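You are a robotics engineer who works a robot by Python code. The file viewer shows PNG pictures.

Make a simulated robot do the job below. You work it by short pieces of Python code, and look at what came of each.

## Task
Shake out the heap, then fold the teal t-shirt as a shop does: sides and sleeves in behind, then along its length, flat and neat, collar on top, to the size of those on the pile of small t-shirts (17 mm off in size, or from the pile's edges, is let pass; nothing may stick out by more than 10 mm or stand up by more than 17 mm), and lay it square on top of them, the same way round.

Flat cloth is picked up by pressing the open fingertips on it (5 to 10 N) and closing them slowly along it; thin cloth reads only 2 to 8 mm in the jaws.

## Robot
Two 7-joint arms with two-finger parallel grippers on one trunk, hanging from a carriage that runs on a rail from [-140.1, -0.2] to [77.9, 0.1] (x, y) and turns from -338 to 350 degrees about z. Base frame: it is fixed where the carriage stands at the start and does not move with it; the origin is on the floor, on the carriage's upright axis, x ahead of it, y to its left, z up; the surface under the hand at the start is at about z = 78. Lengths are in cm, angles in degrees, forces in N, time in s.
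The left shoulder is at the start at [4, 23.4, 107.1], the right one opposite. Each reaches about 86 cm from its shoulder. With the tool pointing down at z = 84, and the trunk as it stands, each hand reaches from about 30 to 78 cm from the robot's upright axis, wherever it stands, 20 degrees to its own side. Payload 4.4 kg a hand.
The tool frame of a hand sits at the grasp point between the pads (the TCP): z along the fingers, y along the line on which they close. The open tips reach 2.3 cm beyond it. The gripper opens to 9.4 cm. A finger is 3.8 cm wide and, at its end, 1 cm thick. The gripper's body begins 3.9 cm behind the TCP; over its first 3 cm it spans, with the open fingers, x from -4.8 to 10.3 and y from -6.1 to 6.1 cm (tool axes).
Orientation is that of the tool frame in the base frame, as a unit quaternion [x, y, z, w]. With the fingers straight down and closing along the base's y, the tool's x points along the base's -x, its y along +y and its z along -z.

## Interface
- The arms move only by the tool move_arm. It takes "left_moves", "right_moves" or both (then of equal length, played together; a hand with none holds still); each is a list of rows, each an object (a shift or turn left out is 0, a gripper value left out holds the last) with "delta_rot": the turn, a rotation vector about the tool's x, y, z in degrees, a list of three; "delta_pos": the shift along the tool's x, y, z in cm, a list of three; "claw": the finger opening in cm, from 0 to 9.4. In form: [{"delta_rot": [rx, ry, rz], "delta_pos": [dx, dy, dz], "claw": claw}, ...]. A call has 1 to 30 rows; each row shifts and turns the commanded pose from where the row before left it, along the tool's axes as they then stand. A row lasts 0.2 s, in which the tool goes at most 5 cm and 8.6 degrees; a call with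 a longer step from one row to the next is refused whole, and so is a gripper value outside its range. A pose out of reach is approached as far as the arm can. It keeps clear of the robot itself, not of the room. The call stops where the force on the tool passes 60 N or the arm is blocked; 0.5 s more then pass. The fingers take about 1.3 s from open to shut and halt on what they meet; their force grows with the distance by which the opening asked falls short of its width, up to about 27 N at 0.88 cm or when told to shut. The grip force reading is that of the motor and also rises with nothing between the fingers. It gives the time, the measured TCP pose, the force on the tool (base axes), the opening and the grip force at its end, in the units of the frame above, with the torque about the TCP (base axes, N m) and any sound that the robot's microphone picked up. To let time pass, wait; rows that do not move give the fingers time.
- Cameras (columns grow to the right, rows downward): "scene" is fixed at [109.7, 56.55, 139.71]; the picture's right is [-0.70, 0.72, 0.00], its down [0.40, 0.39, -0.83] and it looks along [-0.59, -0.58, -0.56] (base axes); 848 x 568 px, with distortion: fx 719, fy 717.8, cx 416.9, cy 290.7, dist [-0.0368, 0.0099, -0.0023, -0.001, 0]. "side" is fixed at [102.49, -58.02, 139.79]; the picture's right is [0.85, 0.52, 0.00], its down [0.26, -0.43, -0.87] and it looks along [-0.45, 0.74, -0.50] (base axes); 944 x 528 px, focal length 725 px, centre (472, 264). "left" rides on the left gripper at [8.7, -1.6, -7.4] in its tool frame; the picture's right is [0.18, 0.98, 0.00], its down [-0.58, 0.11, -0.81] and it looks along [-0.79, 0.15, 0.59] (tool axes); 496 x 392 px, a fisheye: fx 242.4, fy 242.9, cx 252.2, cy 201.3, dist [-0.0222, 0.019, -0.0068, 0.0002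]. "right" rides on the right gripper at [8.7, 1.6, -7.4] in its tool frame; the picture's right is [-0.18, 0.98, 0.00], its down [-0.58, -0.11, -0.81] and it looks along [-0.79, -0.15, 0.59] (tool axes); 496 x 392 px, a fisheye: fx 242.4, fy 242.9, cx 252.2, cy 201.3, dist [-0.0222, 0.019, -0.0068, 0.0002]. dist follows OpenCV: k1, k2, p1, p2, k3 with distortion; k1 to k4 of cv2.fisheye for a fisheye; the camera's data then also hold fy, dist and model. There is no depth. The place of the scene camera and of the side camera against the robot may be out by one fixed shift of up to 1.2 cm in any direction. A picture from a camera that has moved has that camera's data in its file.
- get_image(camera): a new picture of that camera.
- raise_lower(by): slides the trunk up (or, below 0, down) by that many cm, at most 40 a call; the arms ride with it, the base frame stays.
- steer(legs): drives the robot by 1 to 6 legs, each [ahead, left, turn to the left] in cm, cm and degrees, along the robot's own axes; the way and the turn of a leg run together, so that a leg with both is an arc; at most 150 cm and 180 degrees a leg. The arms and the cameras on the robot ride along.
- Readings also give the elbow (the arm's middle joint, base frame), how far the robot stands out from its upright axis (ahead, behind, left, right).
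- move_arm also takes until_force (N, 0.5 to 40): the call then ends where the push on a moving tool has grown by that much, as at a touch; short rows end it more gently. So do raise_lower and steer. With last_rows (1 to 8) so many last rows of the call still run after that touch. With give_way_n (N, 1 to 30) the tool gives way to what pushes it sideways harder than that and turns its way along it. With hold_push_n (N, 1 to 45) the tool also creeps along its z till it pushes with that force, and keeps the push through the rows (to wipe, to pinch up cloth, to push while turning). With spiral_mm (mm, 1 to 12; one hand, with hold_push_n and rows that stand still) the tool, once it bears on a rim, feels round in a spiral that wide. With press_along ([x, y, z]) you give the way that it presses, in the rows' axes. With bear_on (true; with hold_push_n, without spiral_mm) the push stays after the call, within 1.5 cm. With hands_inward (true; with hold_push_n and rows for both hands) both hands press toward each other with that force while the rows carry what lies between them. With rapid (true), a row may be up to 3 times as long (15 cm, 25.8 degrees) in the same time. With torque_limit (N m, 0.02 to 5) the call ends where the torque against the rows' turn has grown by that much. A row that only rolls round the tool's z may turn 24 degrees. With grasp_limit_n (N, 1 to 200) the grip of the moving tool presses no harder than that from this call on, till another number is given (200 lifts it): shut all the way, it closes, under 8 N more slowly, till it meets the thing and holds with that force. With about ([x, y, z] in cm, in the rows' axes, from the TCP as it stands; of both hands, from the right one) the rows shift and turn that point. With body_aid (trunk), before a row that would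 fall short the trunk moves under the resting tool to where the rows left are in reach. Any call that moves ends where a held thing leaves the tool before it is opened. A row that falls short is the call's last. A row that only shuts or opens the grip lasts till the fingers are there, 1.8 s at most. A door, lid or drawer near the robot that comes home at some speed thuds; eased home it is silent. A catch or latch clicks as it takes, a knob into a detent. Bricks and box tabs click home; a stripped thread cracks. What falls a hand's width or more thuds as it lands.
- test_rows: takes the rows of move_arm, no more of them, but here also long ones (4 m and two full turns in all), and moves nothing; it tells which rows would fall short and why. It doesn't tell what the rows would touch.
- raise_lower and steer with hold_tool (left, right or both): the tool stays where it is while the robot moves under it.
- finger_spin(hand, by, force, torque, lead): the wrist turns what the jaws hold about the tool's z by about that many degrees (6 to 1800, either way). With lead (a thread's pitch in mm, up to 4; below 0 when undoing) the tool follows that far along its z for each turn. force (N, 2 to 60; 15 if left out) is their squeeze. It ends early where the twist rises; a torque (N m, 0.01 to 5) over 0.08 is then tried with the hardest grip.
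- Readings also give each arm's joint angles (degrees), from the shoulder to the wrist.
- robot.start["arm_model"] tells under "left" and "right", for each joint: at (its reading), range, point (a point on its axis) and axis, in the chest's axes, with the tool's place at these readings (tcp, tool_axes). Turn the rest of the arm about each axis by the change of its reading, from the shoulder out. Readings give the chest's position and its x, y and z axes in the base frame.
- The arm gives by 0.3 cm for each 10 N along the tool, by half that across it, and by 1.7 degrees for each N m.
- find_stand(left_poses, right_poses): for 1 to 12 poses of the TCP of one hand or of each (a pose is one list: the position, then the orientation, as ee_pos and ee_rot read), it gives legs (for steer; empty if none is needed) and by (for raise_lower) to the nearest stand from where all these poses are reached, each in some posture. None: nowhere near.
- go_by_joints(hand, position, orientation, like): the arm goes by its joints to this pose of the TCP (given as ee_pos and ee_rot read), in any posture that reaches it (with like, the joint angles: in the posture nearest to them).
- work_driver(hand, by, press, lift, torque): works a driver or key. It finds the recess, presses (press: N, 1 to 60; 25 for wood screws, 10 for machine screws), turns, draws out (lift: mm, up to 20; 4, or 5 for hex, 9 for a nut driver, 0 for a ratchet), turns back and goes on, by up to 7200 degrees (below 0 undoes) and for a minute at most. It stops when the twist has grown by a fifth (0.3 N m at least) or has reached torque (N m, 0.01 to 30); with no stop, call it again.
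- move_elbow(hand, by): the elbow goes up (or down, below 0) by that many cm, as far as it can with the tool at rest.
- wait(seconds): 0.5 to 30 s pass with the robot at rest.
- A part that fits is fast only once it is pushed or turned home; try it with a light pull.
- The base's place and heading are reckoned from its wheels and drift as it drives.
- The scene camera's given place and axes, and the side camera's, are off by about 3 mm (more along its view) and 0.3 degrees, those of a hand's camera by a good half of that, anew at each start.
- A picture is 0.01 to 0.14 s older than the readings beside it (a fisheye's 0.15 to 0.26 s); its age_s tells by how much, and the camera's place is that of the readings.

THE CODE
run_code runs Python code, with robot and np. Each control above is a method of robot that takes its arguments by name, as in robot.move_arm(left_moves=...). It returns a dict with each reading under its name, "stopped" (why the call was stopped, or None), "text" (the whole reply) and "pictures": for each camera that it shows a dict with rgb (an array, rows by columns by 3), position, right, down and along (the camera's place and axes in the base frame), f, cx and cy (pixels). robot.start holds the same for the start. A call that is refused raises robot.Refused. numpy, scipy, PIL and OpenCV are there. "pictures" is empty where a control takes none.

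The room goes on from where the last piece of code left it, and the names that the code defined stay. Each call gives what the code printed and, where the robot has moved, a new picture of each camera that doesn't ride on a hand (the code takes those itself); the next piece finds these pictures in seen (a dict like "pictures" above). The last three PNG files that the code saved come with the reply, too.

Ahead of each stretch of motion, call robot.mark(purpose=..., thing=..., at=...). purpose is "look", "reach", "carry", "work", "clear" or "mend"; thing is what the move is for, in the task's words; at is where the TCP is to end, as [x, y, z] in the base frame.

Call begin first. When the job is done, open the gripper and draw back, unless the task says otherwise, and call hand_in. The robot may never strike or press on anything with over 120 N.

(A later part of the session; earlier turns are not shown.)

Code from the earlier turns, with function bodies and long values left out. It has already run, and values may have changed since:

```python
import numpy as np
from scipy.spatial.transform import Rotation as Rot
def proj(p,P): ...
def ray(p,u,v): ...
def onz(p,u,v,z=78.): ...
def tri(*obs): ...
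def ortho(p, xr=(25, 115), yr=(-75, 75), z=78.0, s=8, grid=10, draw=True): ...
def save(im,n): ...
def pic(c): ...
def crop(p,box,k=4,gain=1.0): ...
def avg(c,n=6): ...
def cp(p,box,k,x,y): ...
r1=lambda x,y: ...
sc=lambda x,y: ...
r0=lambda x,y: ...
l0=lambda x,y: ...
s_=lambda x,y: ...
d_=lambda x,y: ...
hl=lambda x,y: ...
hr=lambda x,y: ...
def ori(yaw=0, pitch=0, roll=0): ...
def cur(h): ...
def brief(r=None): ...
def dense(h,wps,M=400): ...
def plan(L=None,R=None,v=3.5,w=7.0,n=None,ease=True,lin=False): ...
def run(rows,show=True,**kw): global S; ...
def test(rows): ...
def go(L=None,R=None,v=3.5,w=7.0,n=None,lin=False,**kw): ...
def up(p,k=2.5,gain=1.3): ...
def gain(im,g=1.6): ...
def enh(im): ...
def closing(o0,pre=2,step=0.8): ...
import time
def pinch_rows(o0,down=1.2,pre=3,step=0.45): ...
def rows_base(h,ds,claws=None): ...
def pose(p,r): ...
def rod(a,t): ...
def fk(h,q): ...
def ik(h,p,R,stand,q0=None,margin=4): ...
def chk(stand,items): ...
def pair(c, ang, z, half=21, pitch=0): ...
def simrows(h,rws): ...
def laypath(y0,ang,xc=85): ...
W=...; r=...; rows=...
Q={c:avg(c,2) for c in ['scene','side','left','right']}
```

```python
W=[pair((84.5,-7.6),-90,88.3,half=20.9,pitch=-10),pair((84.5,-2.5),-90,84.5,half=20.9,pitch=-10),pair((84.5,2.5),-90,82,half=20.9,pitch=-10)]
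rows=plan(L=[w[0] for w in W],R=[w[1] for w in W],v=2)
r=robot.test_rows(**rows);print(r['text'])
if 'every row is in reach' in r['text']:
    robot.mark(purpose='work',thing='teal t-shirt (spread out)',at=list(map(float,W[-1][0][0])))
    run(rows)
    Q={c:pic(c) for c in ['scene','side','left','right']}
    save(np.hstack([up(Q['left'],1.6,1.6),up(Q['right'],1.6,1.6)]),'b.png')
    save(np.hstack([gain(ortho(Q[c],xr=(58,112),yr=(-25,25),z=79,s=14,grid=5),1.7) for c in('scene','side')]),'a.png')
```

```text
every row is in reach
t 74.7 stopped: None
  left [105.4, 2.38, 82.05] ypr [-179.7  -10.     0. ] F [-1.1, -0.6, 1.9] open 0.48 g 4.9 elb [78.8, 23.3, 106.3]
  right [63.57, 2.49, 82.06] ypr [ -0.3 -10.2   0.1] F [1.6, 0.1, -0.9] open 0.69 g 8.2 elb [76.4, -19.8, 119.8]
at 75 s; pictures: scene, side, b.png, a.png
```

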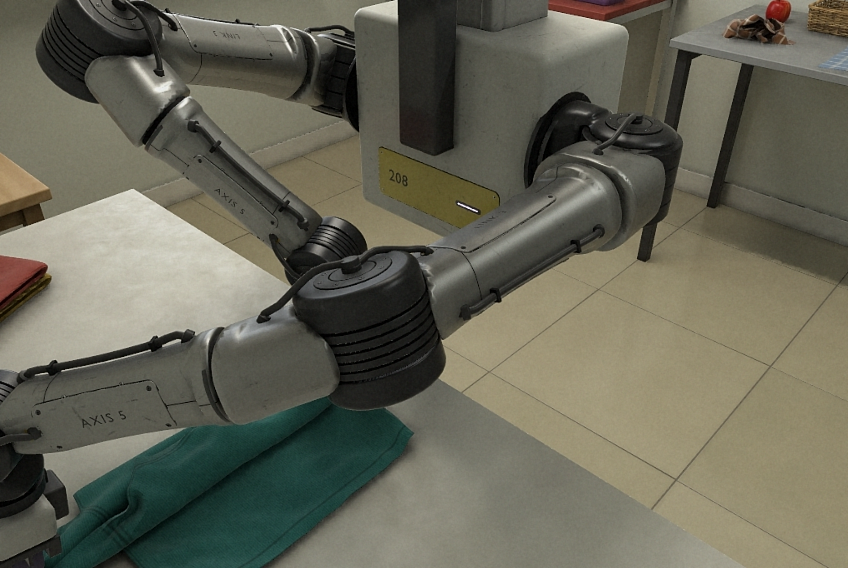

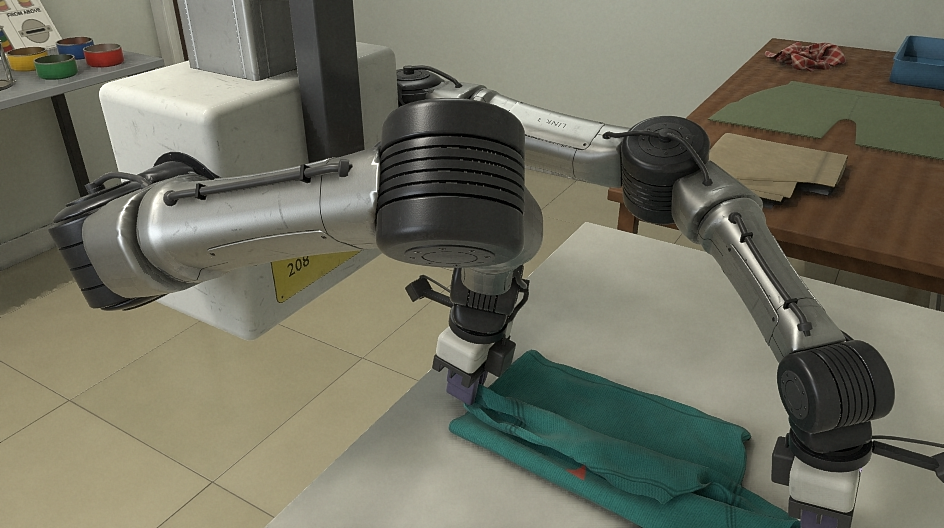

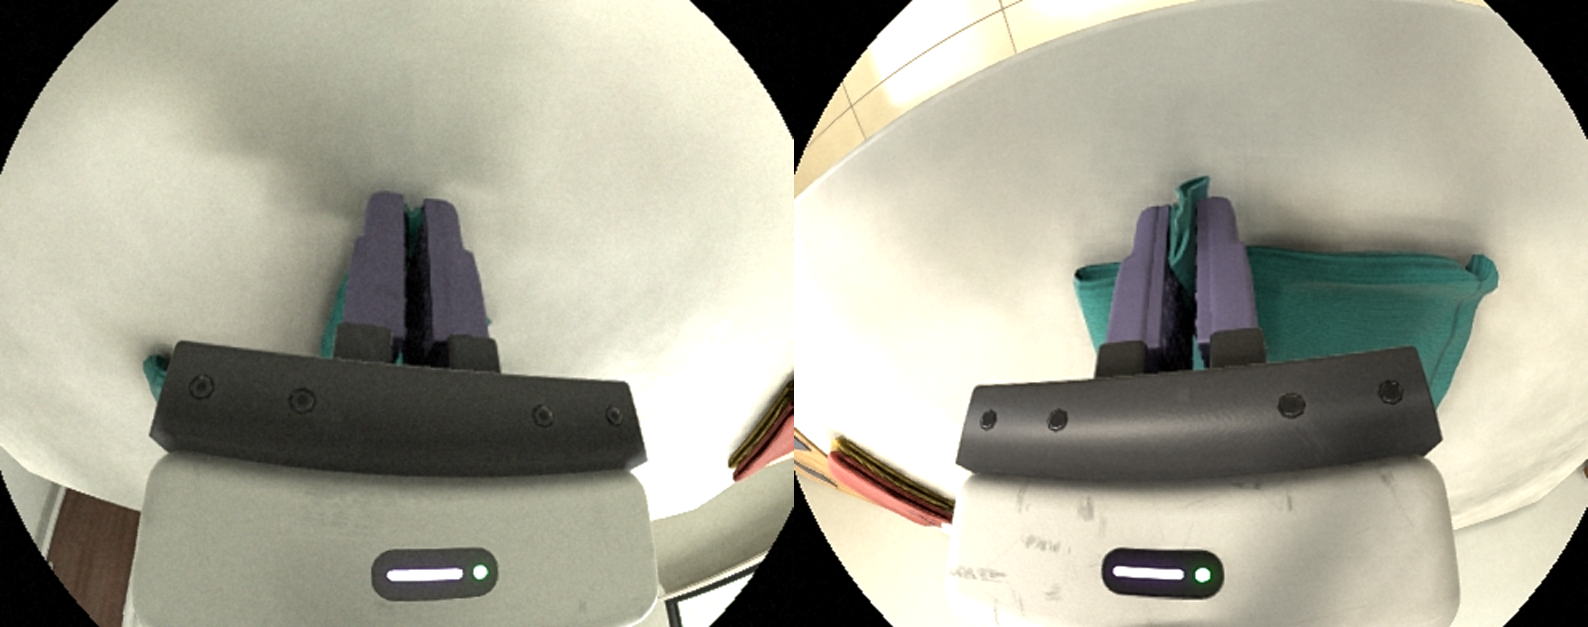

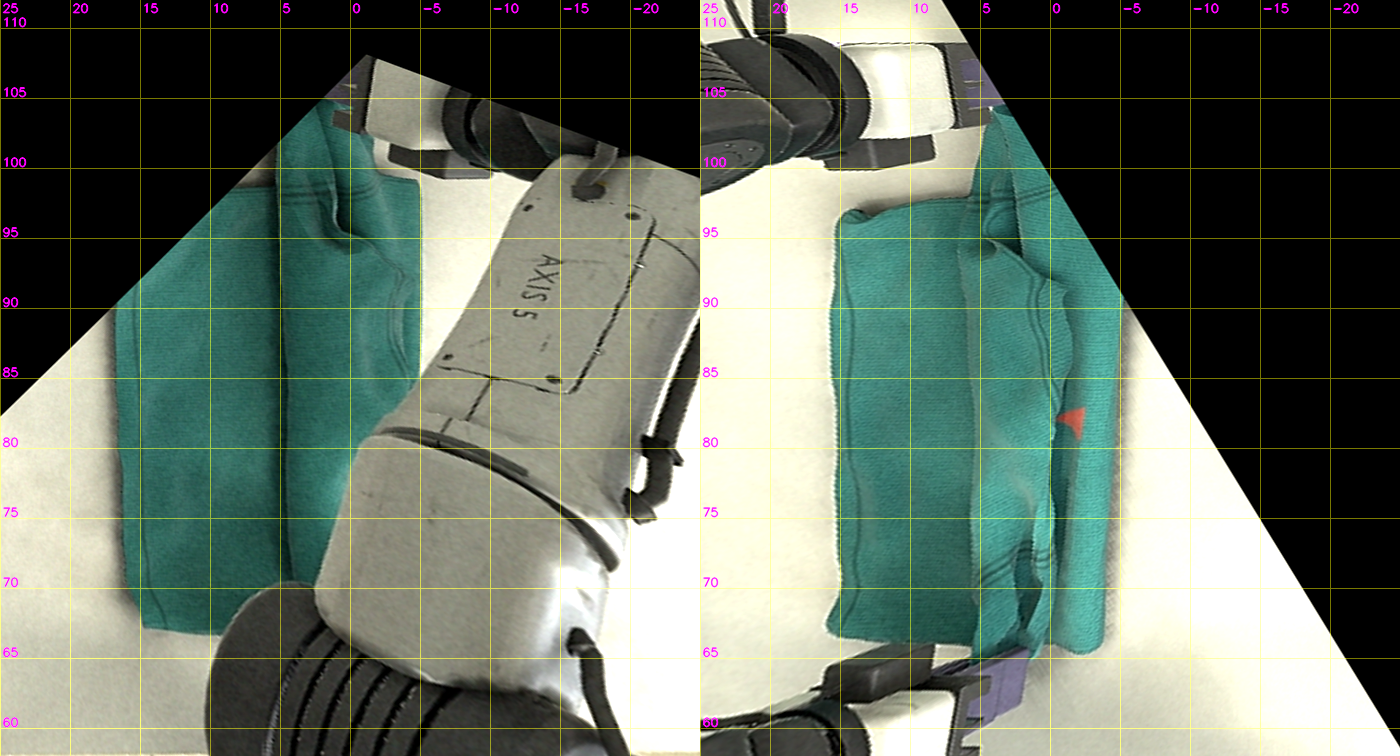

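```python
for yE,pl,pr in [(-18,-10,-10),(-18,-18,-14),(-16,-16,-14),(-14,-14,-12)]:
    LW=[([105.3,-8,81.8],ori(180,(pl-10)/2)),([105.0,yE,81.3],ori(180,pl))]
    RW=[([63.5,-8,81.8],ori(0,(pr-10)/2)),([63.4,yE,81.3],ori(0,pr))]
    rows=plan(L=LW,R=RW,v=2)
    print(yE,pl,robot.test_rows(**rows)['text'])
```

```text
-18 -10 left hand would fall short: row 8, 9, 10, 11, 12 (row 8: joint 2 at its end (1 is at the shoulder); short by 1.6 cm and 0.0 degrees; no clear posture reaches the last pose from here; with body_aid the robot looks for a place from which the rows are in reach)
right hand would fall short: row 11 (row 11: joint 4 at its end (1 is at the shoulder); short by 0.9 cm and 0.0 degrees; the last pose is in reach with the trunk moved by 5.0 cm; with body_aid the robot looks for a place from which the rows are in reach)
-18 -18 left hand would fall short: row 9, 10, 11, 12 (row 9: joint 2 at its end (1 is at the shoulder); short by 0.9 cm and 0.0 degrees; no clear posture reaches the last pose from here; with body_aid the robot looks for a place from which the rows are in reach)
-16 -16 left hand would fall short: row 9, 10, 11 (row 9: joint 2 at its end (1 is at the shoulder); short by 1.1 cm and 0.0 degrees; no clear posture reaches the last pose from here; with body_aid the robot looks for a place from which the rows are in reach)
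-14 -14 left hand would fall short: row 9, 10 (row 9: joint 2 at its end (1 is at the shoulder); short by 1.5 cm and 0.0 degrees; no clear posture reaches the last pose from here; it does with the tool turned by [-21.0, -21.0, -5.0] degrees about the base axes; with body_aid the robot looks for a place from which the rows are in reach)
at 75 s; pictures: scene, side
```

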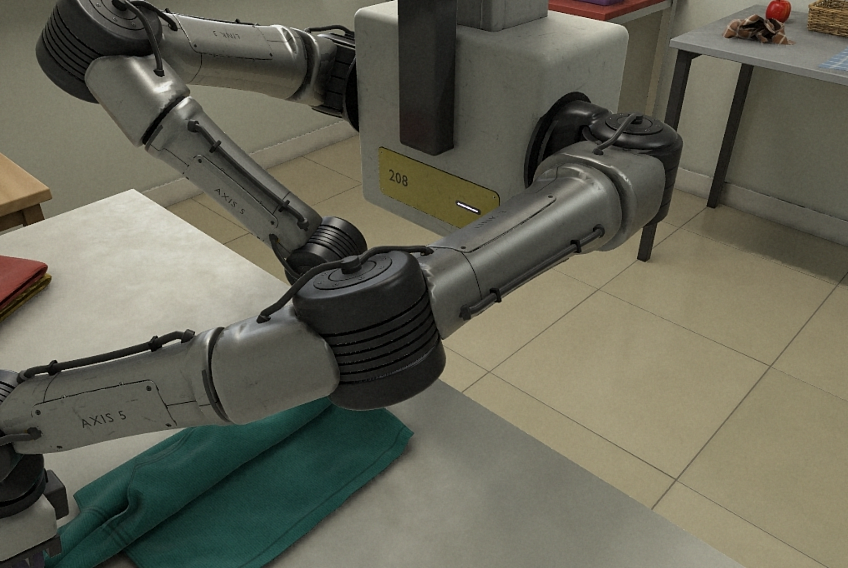

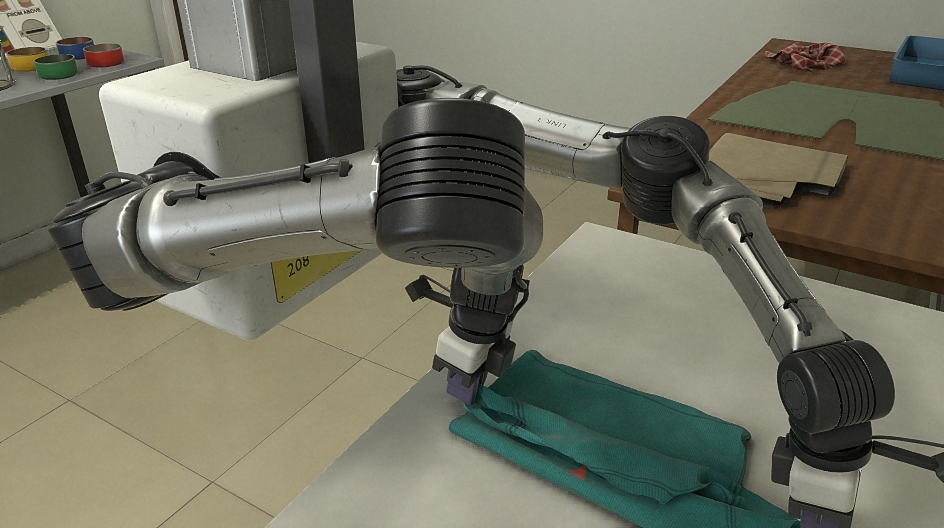

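```python
def lean(r,ax,ang): return Rot.from_euler(ax,ang,degrees=True)*r
done=False
for yE,pl,ro in [(-18,-16,-22),(-17,-18,-25),(-16,-18,-25)]:
    LW=[([105.3,-8,82.0],lean(ori(180,(pl-10)/2),'x',ro/2)),([105.0,yE,81.5],lean(ori(180,pl),'x',ro))]
    RW=[([63.5,-8,82.0],lean(ori(0,-12),'x',ro/4)),([63.4,yE,81.5],lean(ori(0,-14),'x',ro/2))]
    rows=plan(L=LW,R=RW,v=2)
    t=robot.test_rows(**rows)['text'];print(yE,pl,t,LW[-1][1].apply([0,0,1]))
    if 'every row is in reach' in t: done=True;break
if done:
    robot.mark(purpose='work',thing='teal t-shirt (spread out)',at=[105,yE,81.5])
    run(rows)
    Q={c:pic(c) for c in ['scene','side','left','right']}
    save(np.hstack([up(Q['left'],1.6,1.6),up(Q['right'],1.6,1.6)]),'b.png')
    save(np.hstack([gain(ortho(Q[c],xr=(58,112),yr=(-32,22),z=79,s=13,grid=5),1.7) for c in('scene','side')]),'a.png')
```

```text
-18 -16 every row is in reach [ 0.27563736 -0.36009497 -0.89126632]
t 78.0 stopped: None
  left [104.99, -17.92, 81.45] ypr [-174.   -15.    23.2] F [-0.5, -0.6, 2.7] open 0.48 g 4.5 elb [74.5, 7.1, 101.4]
  right [63.49, -17.99, 81.55] ypr [ -2.5 -13.8 -11.4] F [3.1, 1.9, 0.0] open 0.69 g 8.2 elb [72.5, -43.5, 112.1]
at 78 s; pictures: scene, side, b.png, a.png
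```

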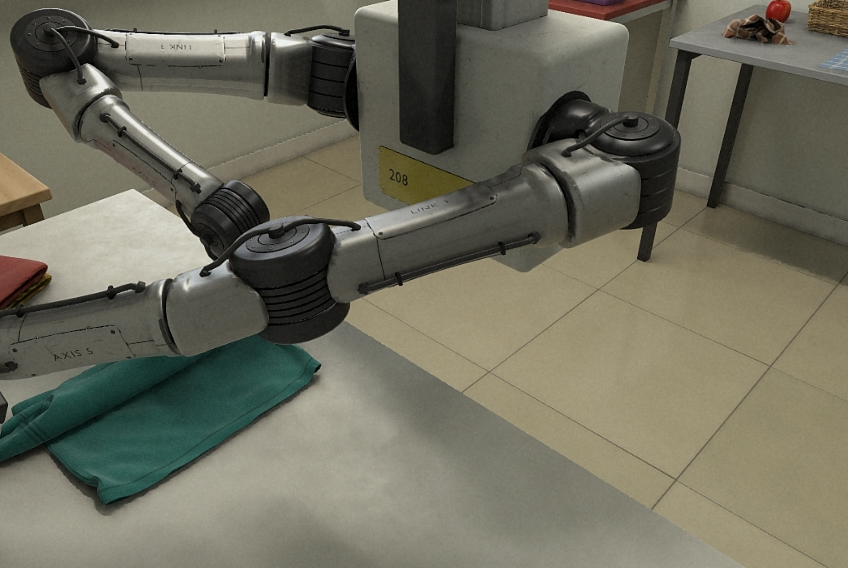

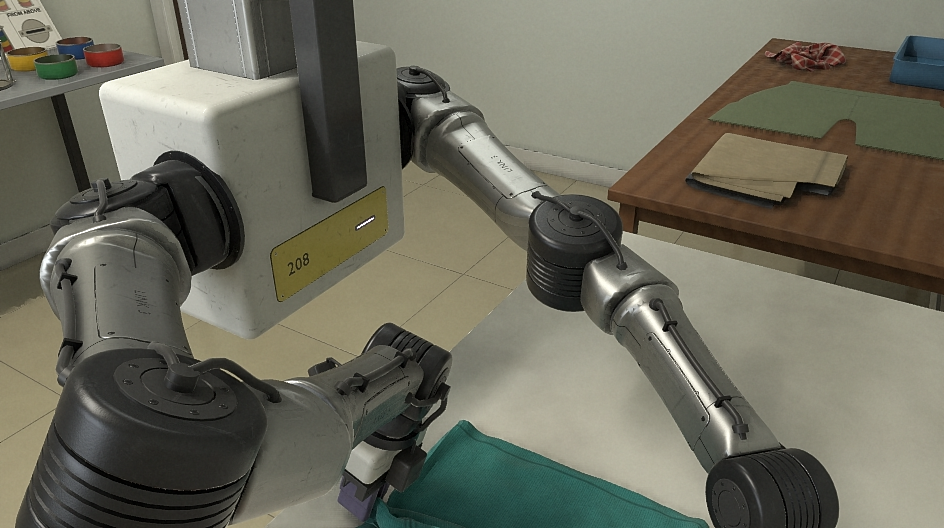

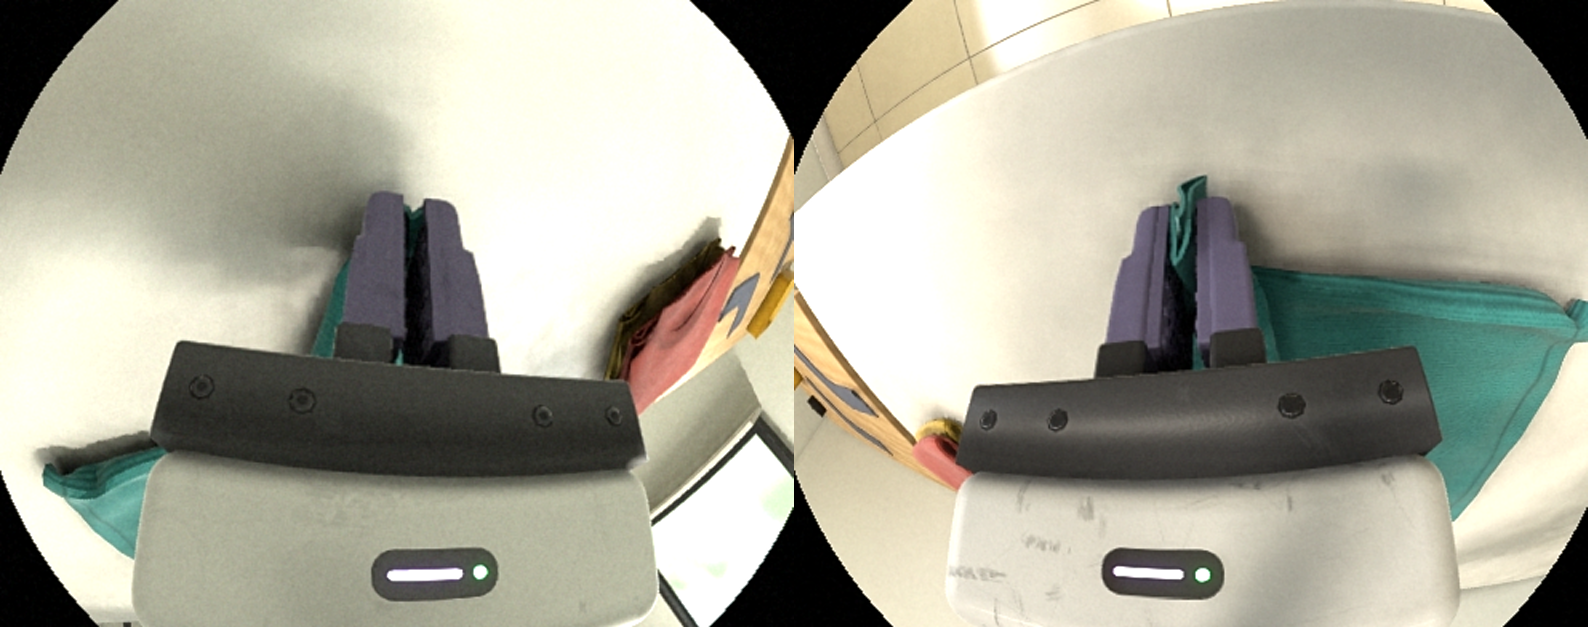

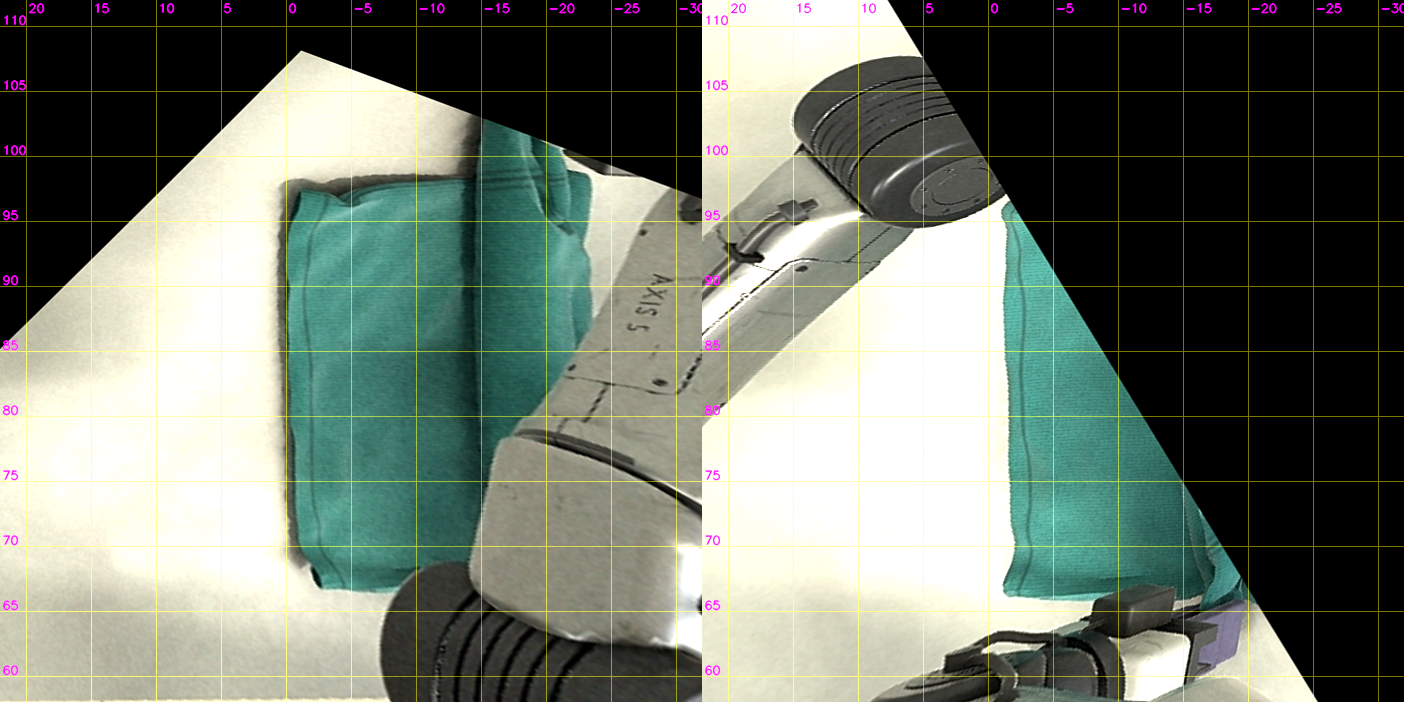

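```python
robot.mark(purpose='reach',thing='teal t-shirt (hem corners)',at=[97,-3,97])
rows=plan(L=[([105.5,-17,87],lean(ori(180,-13),'x',-14)),([101,-4,98],ori(180,0))],R=[([63,-17,87],ori(0,-12)),([65,-5,98],ori(0,-4))],v=3.5)
rows['left_moves']=[{'claw':3.4}]+rows['left_moves'];rows['right_moves']=[{'claw':3.4}]+rows['right_moves']
print(robot.test_rows(**rows)['text'])
run(rows)
Q={c:avg(c,2) for c in ['scene','side','left','right']}
save(np.hstack([up(Q['left'],1.6,1.6),up(Q['right'],1.6,1.6)]),'b.png')
save(np.hstack([gain(ortho(Q[c],xr=(56,112),yr=(-30,8),z=79,s=13,grid=5),1.7) for c in('scene','left','right')]),'a.png')
```

```text
left hand would fall short: row 3 (row 3: joint 2 at its end (1 is at the shoulder); short by 2.7 cm and 4.0 degrees; another posture of the arm reaches the last pose; with body_aid the robot looks for a place from which the rows are in reach)
right hand would fall short: row 3, 4 (row 3: joint 4 at its end (1 is at the shoulder); short by 1.8 cm and 4.0 degrees; another posture of the arm reaches the last pose; with body_aid the robot looks for a place from which the rows are in reach)
t 79.9 stopped: None
  left [105.14, -17.78, 82.95] ypr [-174.6  -14.4   21. ] F [0.4, 0.9, 1.8] open 3.39 g 0.0 elb [73.9, 5.7, 102.2]
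  right [63.45, -17.64, 83.77] ypr [ -1.5 -13.4  -6.9] F [0.0, -0.7, -2.0] open 3.39 g 0.1 elb [71.2, -45.2, 113.2]
at 80 s; pictures: scene, side, b.png, a.png
```

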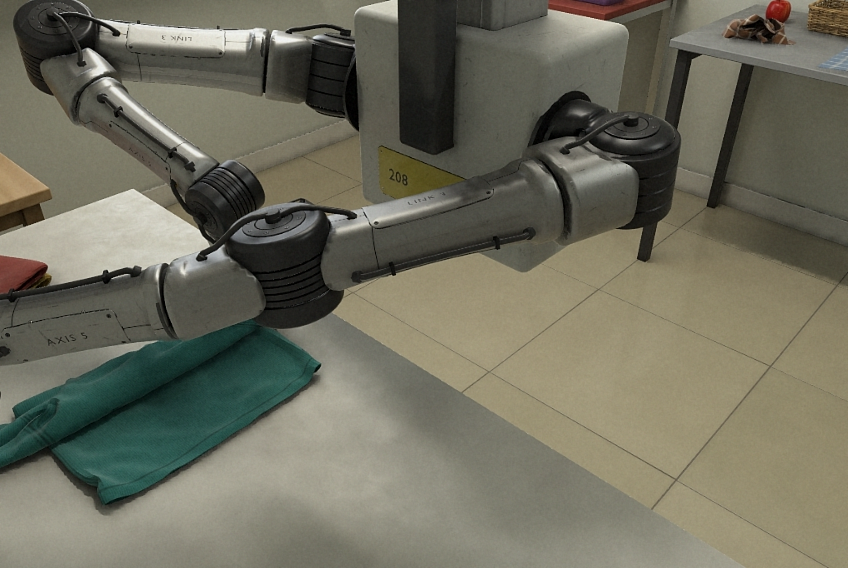

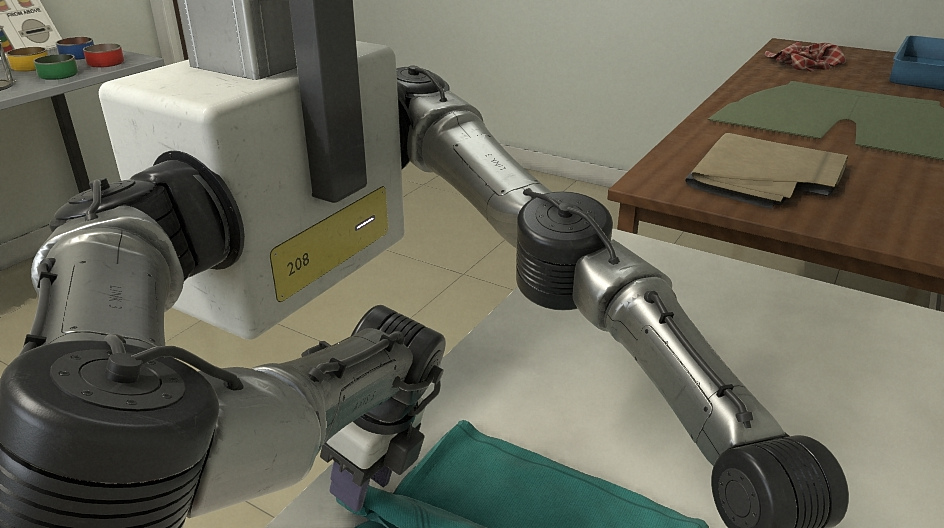

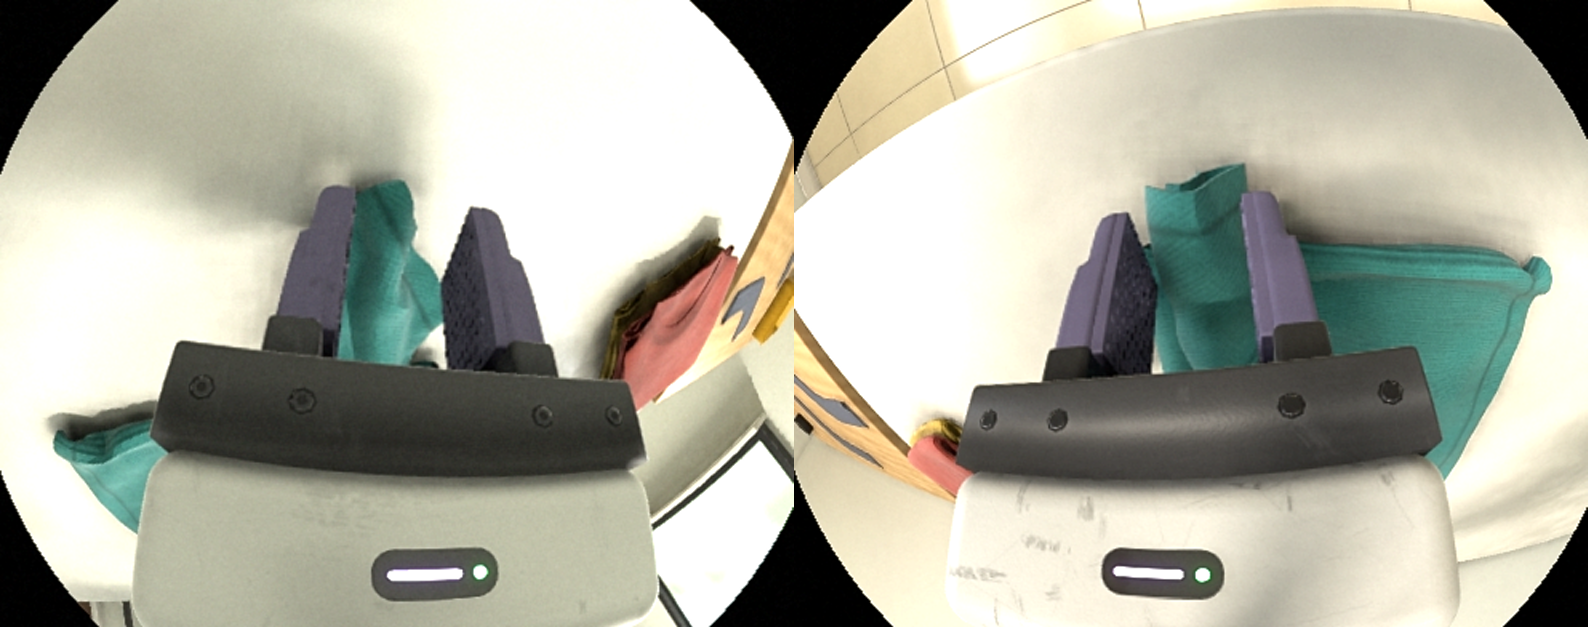

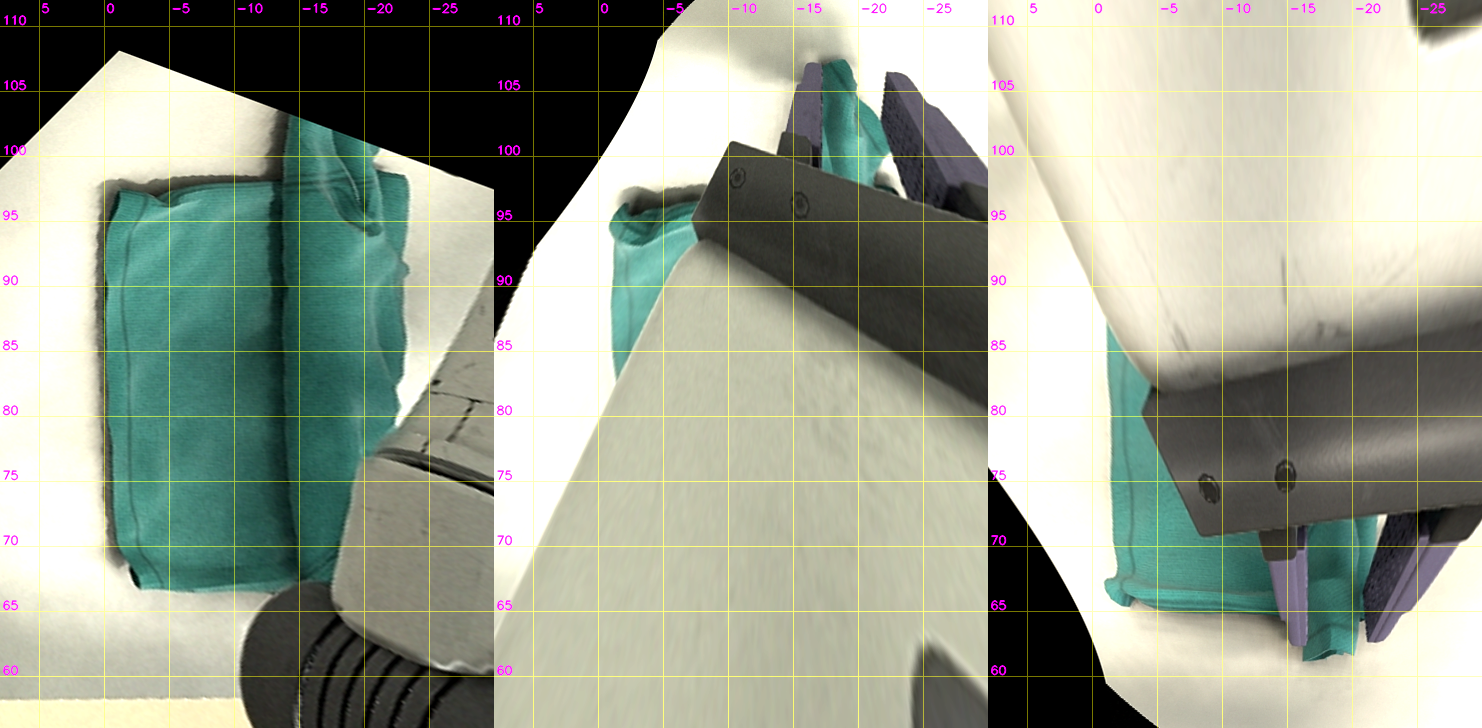

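```python
def safe(rows,**kw):
    t=robot.test_rows(**{k:v[:30] for k,v in rows.items()})['text']
    if 'every row is in reach' not in t:
        print('NOT RUN:',t); return False
    run(rows,**kw); return True
def views(xr=(56,112),yr=(-30,8),z=79,s=13,cams=('scene','left','right'),g=1.7,raw=True,grid=5,n=2):
    global Q
    Q={c:avg(c,n) for c in ['scene','side','left','right']}
    if raw: save(np.hstack([up(Q['left'],1.6,1.5),up(Q['right'],1.6,1.5)]),'b.png')
    save(np.hstack([gain(ortho(Q[c],xr=xr,yr=yr,z=z,s=s,grid=grid),g) for c in cams]),'a.png')
robot.mark(purpose='reach',thing='teal t-shirt (hem corners)',at=[99,-3,96])
rows=plan(L=[([104.3,-16,88],lean(ori(180,-16),'x',-21)),([99,-3,96],ori(180,0))],R=[([63.8,-16,88.5],lean(ori(0,-14),'x',-8)),([66,-3,96],ori(0,-4))],v=3.5)
if safe(rows): views()
```

```text
t 81.9 stopped: None
  left [98.92, -3.04, 96.14] ypr [-1.798e+02  1.000e-01 -2.000e-01] F [0.5, -1.1, 1.3] open 3.39 g 0.1 elb [78.2, 22.2, 113.6]
  right [65.92, -3.01, 95.97] ypr [ 0. -4.  0.] F [1.4, -0.8, -1.1] open 3.39 g 0.0 elb [74.0, -33.2, 122.6]
at 82 s; pictures: scene, side, b.png, a.png
```

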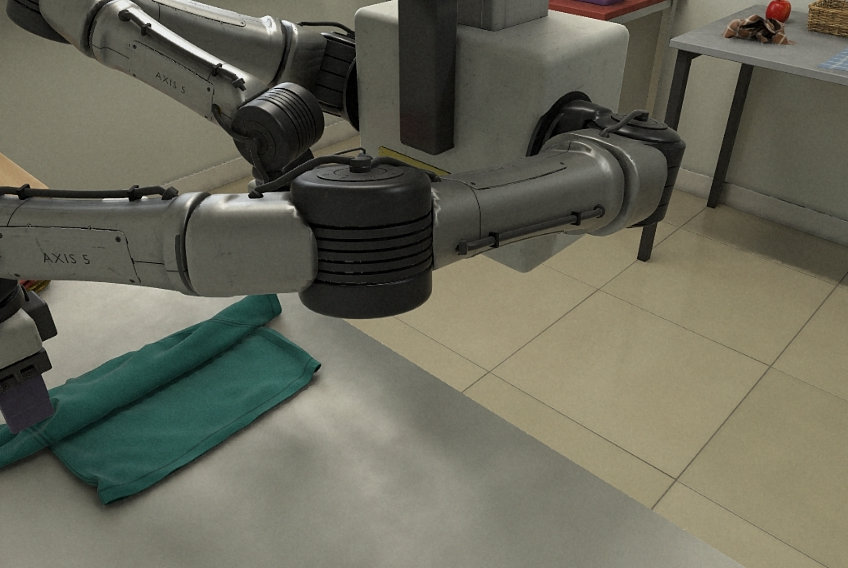

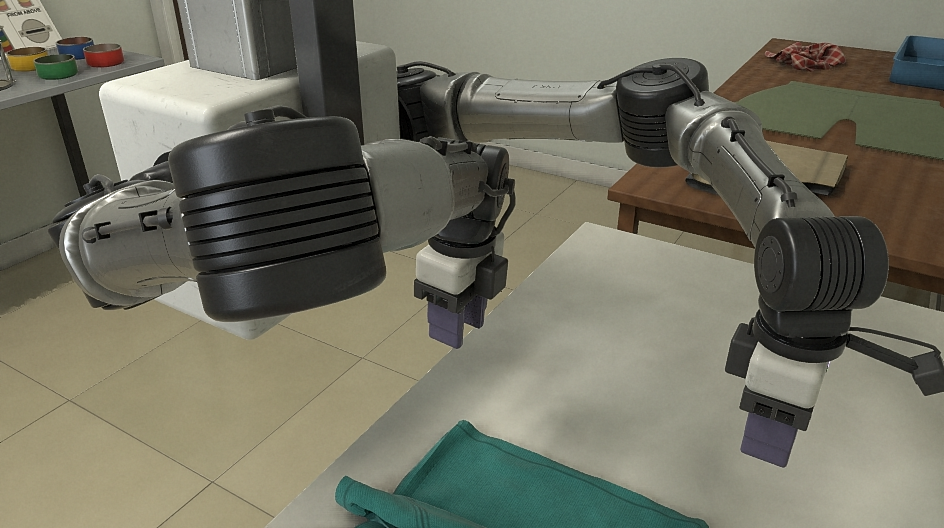

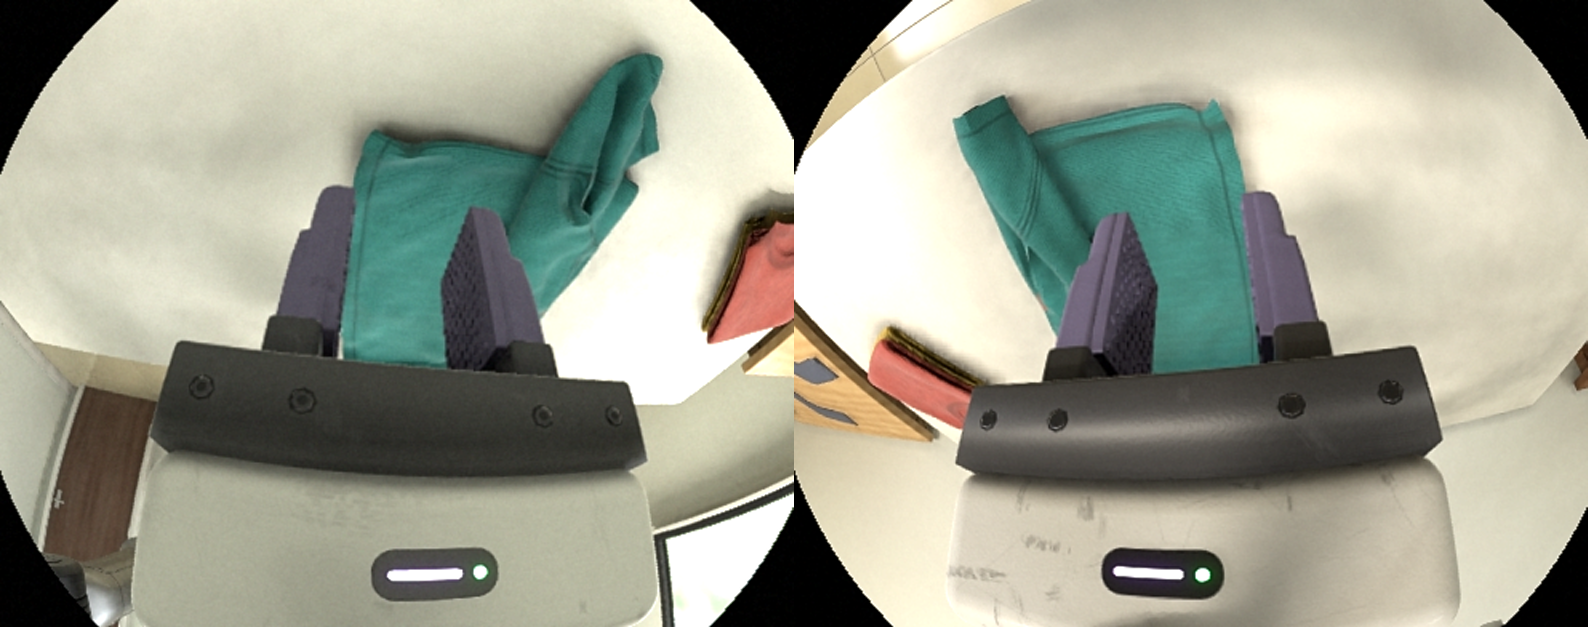

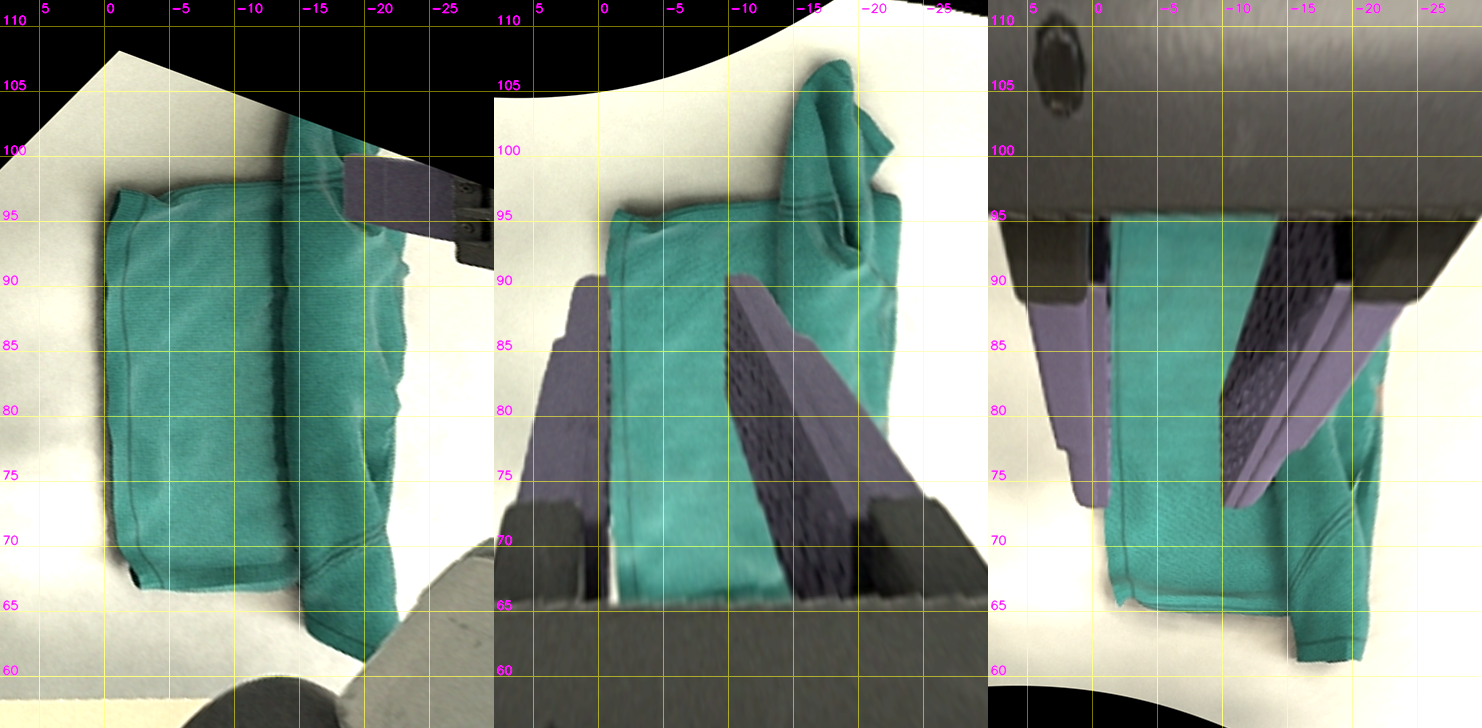

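```python
robot.mark(purpose='reach',thing='teal t-shirt (hem corners)',at=[93.6,-3.6,80.6])
rows=plan(L=[([93.6,-3.5,81.8],ori(180,0))],R=[([68,-3.9,81.8],ori(0,0))],v=3.5)
def pinch_rows(down=0.9,pre=3,mid=None):
    return [{'delta_pos':[0,0,down/3]} for i in range(3)]+[{} for i in range(pre)]+([{'claw':mid}] if mid else [])+[{'claw':0.}]
if safe(rows):
    run({'left_moves':pinch_rows(mid=1.8),'right_moves':pinch_rows(mid=1.8)},hold_push_n=6)
    views()
```

```text
t 83.4 stopped: None
  left [93.67, -3.5, 81.71] ypr [179.7  -0.3   0.2] F [-0.6, 1.1, 1.3] open 3.39 g 0.1 elb [78.8, 24.3, 106.9]
  right [68.04, -3.95, 81.78] ypr [-0.   0.3  0.2] F [-1.1, -0.8, -0.1] open 3.39 g 0.1 elb [77.4, -30.9, 113.9]
t 86.8 stopped: None
  left [93.73, -3.49, 80.57] ypr [179.7  -0.3   0.2] F [-0.1, -0.2, 5.6] open 0.45 g 17.2 elb [78.8, 24.2, 106.1]
  right [68.16, -3.85, 80.59] ypr [ 0.1  0.2 -0.2] F [-0.5, -0.4, 5.9] open 0.42 g 15.9 elb [77.7, -30.6, 112.9]
at 87 s; pictures: scene, side, b.png, a.png
```

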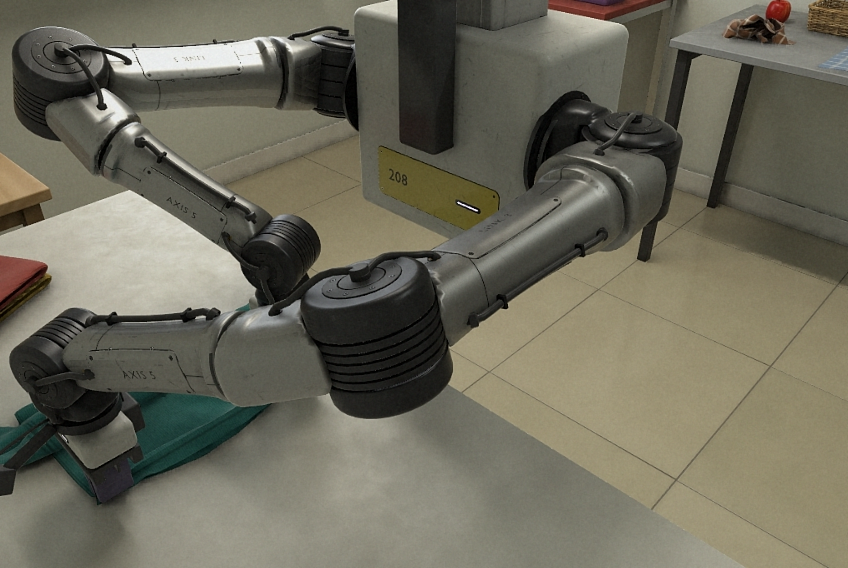

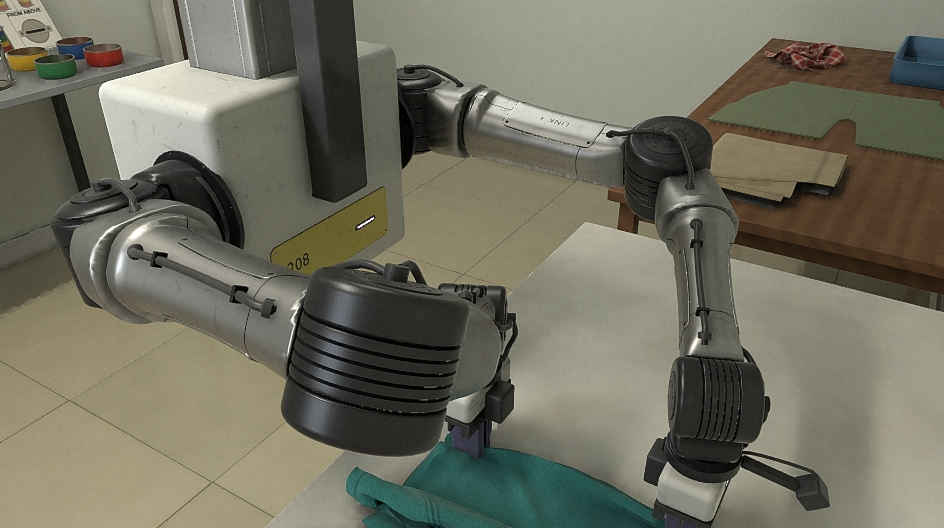

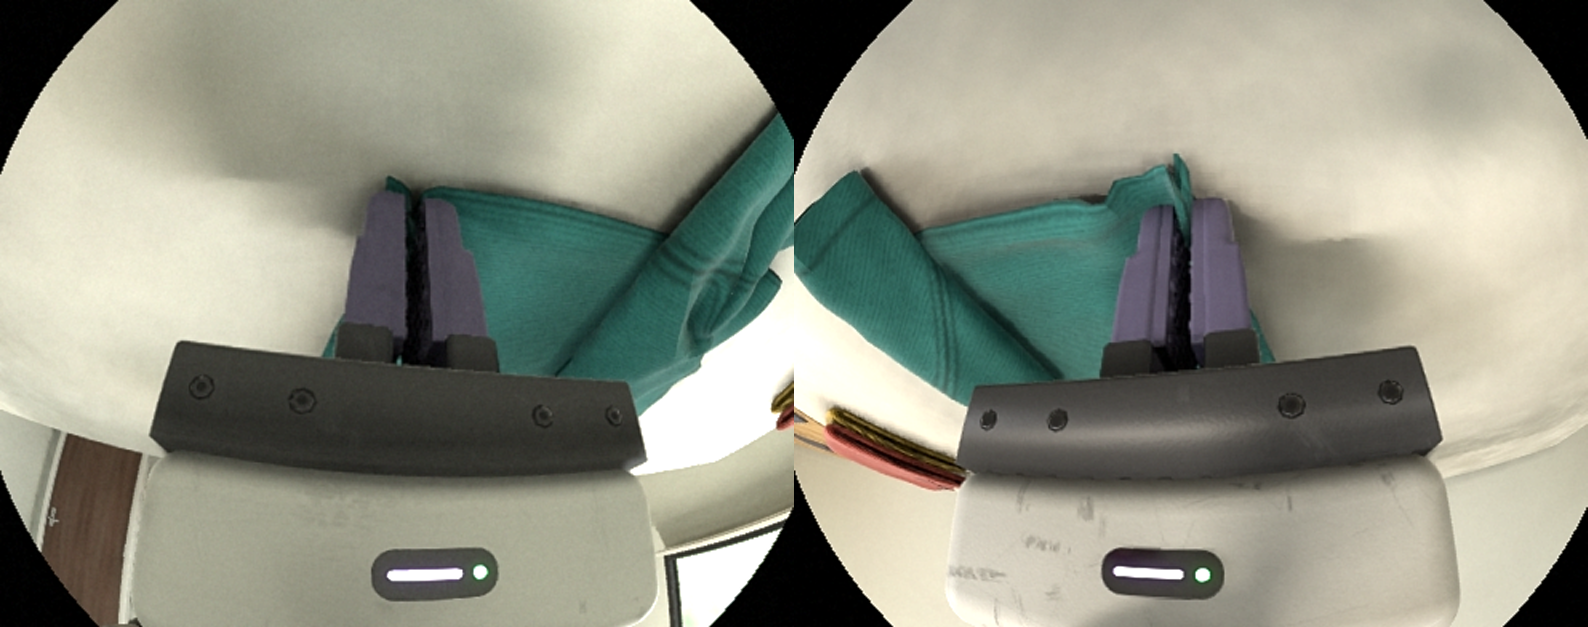

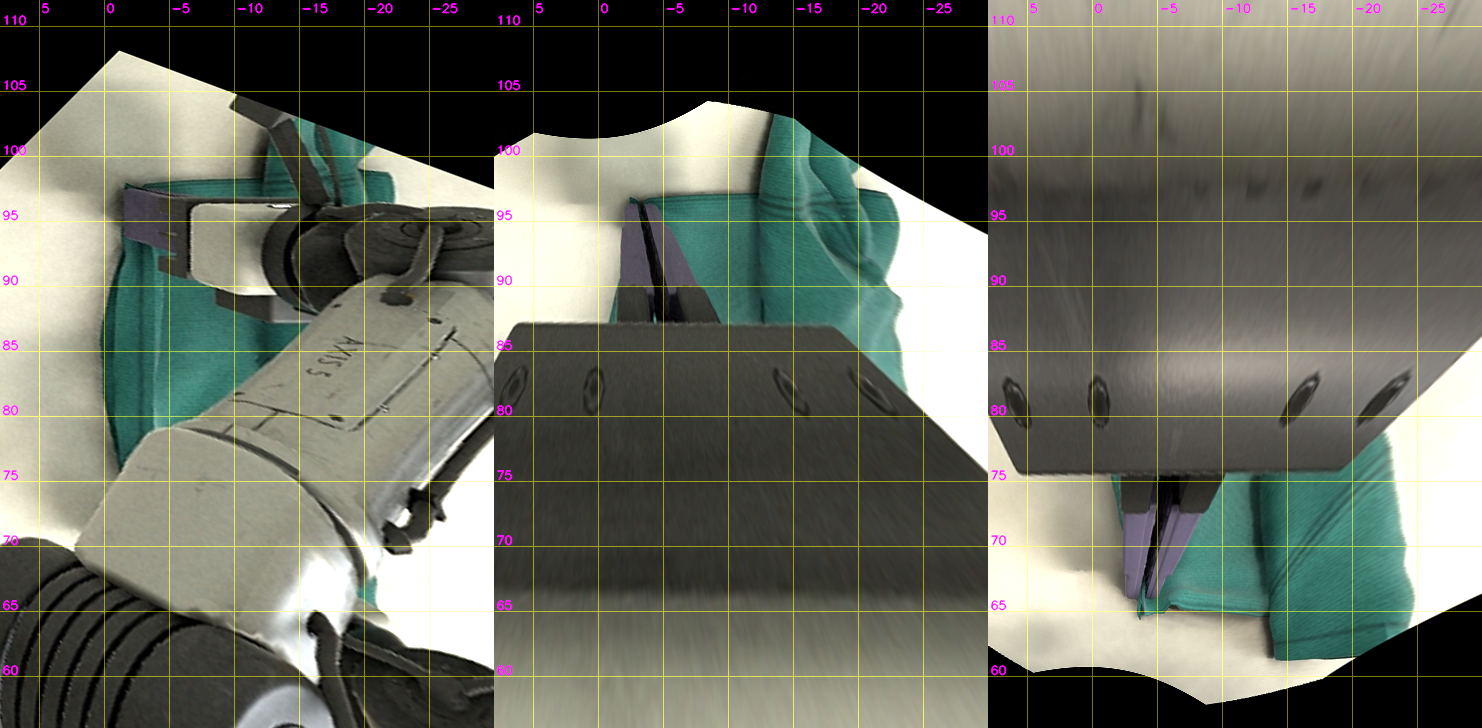

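```python
robot.mark(purpose='work',thing='teal t-shirt (shake out)',at=[96.8,-3,116])
rows=plan(L=[([94.5,-4.5,92],None),([96.9,-3,116],ori(180,0))],R=[([68.9,-4.8,92],None),([71.1,-3,116],ori(0,0))],v=3.5)
if safe(rows):
    time.sleep(1);views()
```

```text
t 89.9 stopped: None
  left [96.92, -3.05, 115.75] ypr [-1.799e+02  1.000e-01 -2.000e-01] F [-0.7, -0.9, -0.7] open 0.42 g 16.8 elb [75.1, 19.5, 123.0]
  right [71.01, -3.21, 115.84] ypr [ 0.1 -0.2  0.3] F [0.2, 0.7, -0.7] open 0.39 g 28.0 elb [67.8, -35.8, 130.6]
at 92 s; pictures: scene, side, b.png, a.png
```

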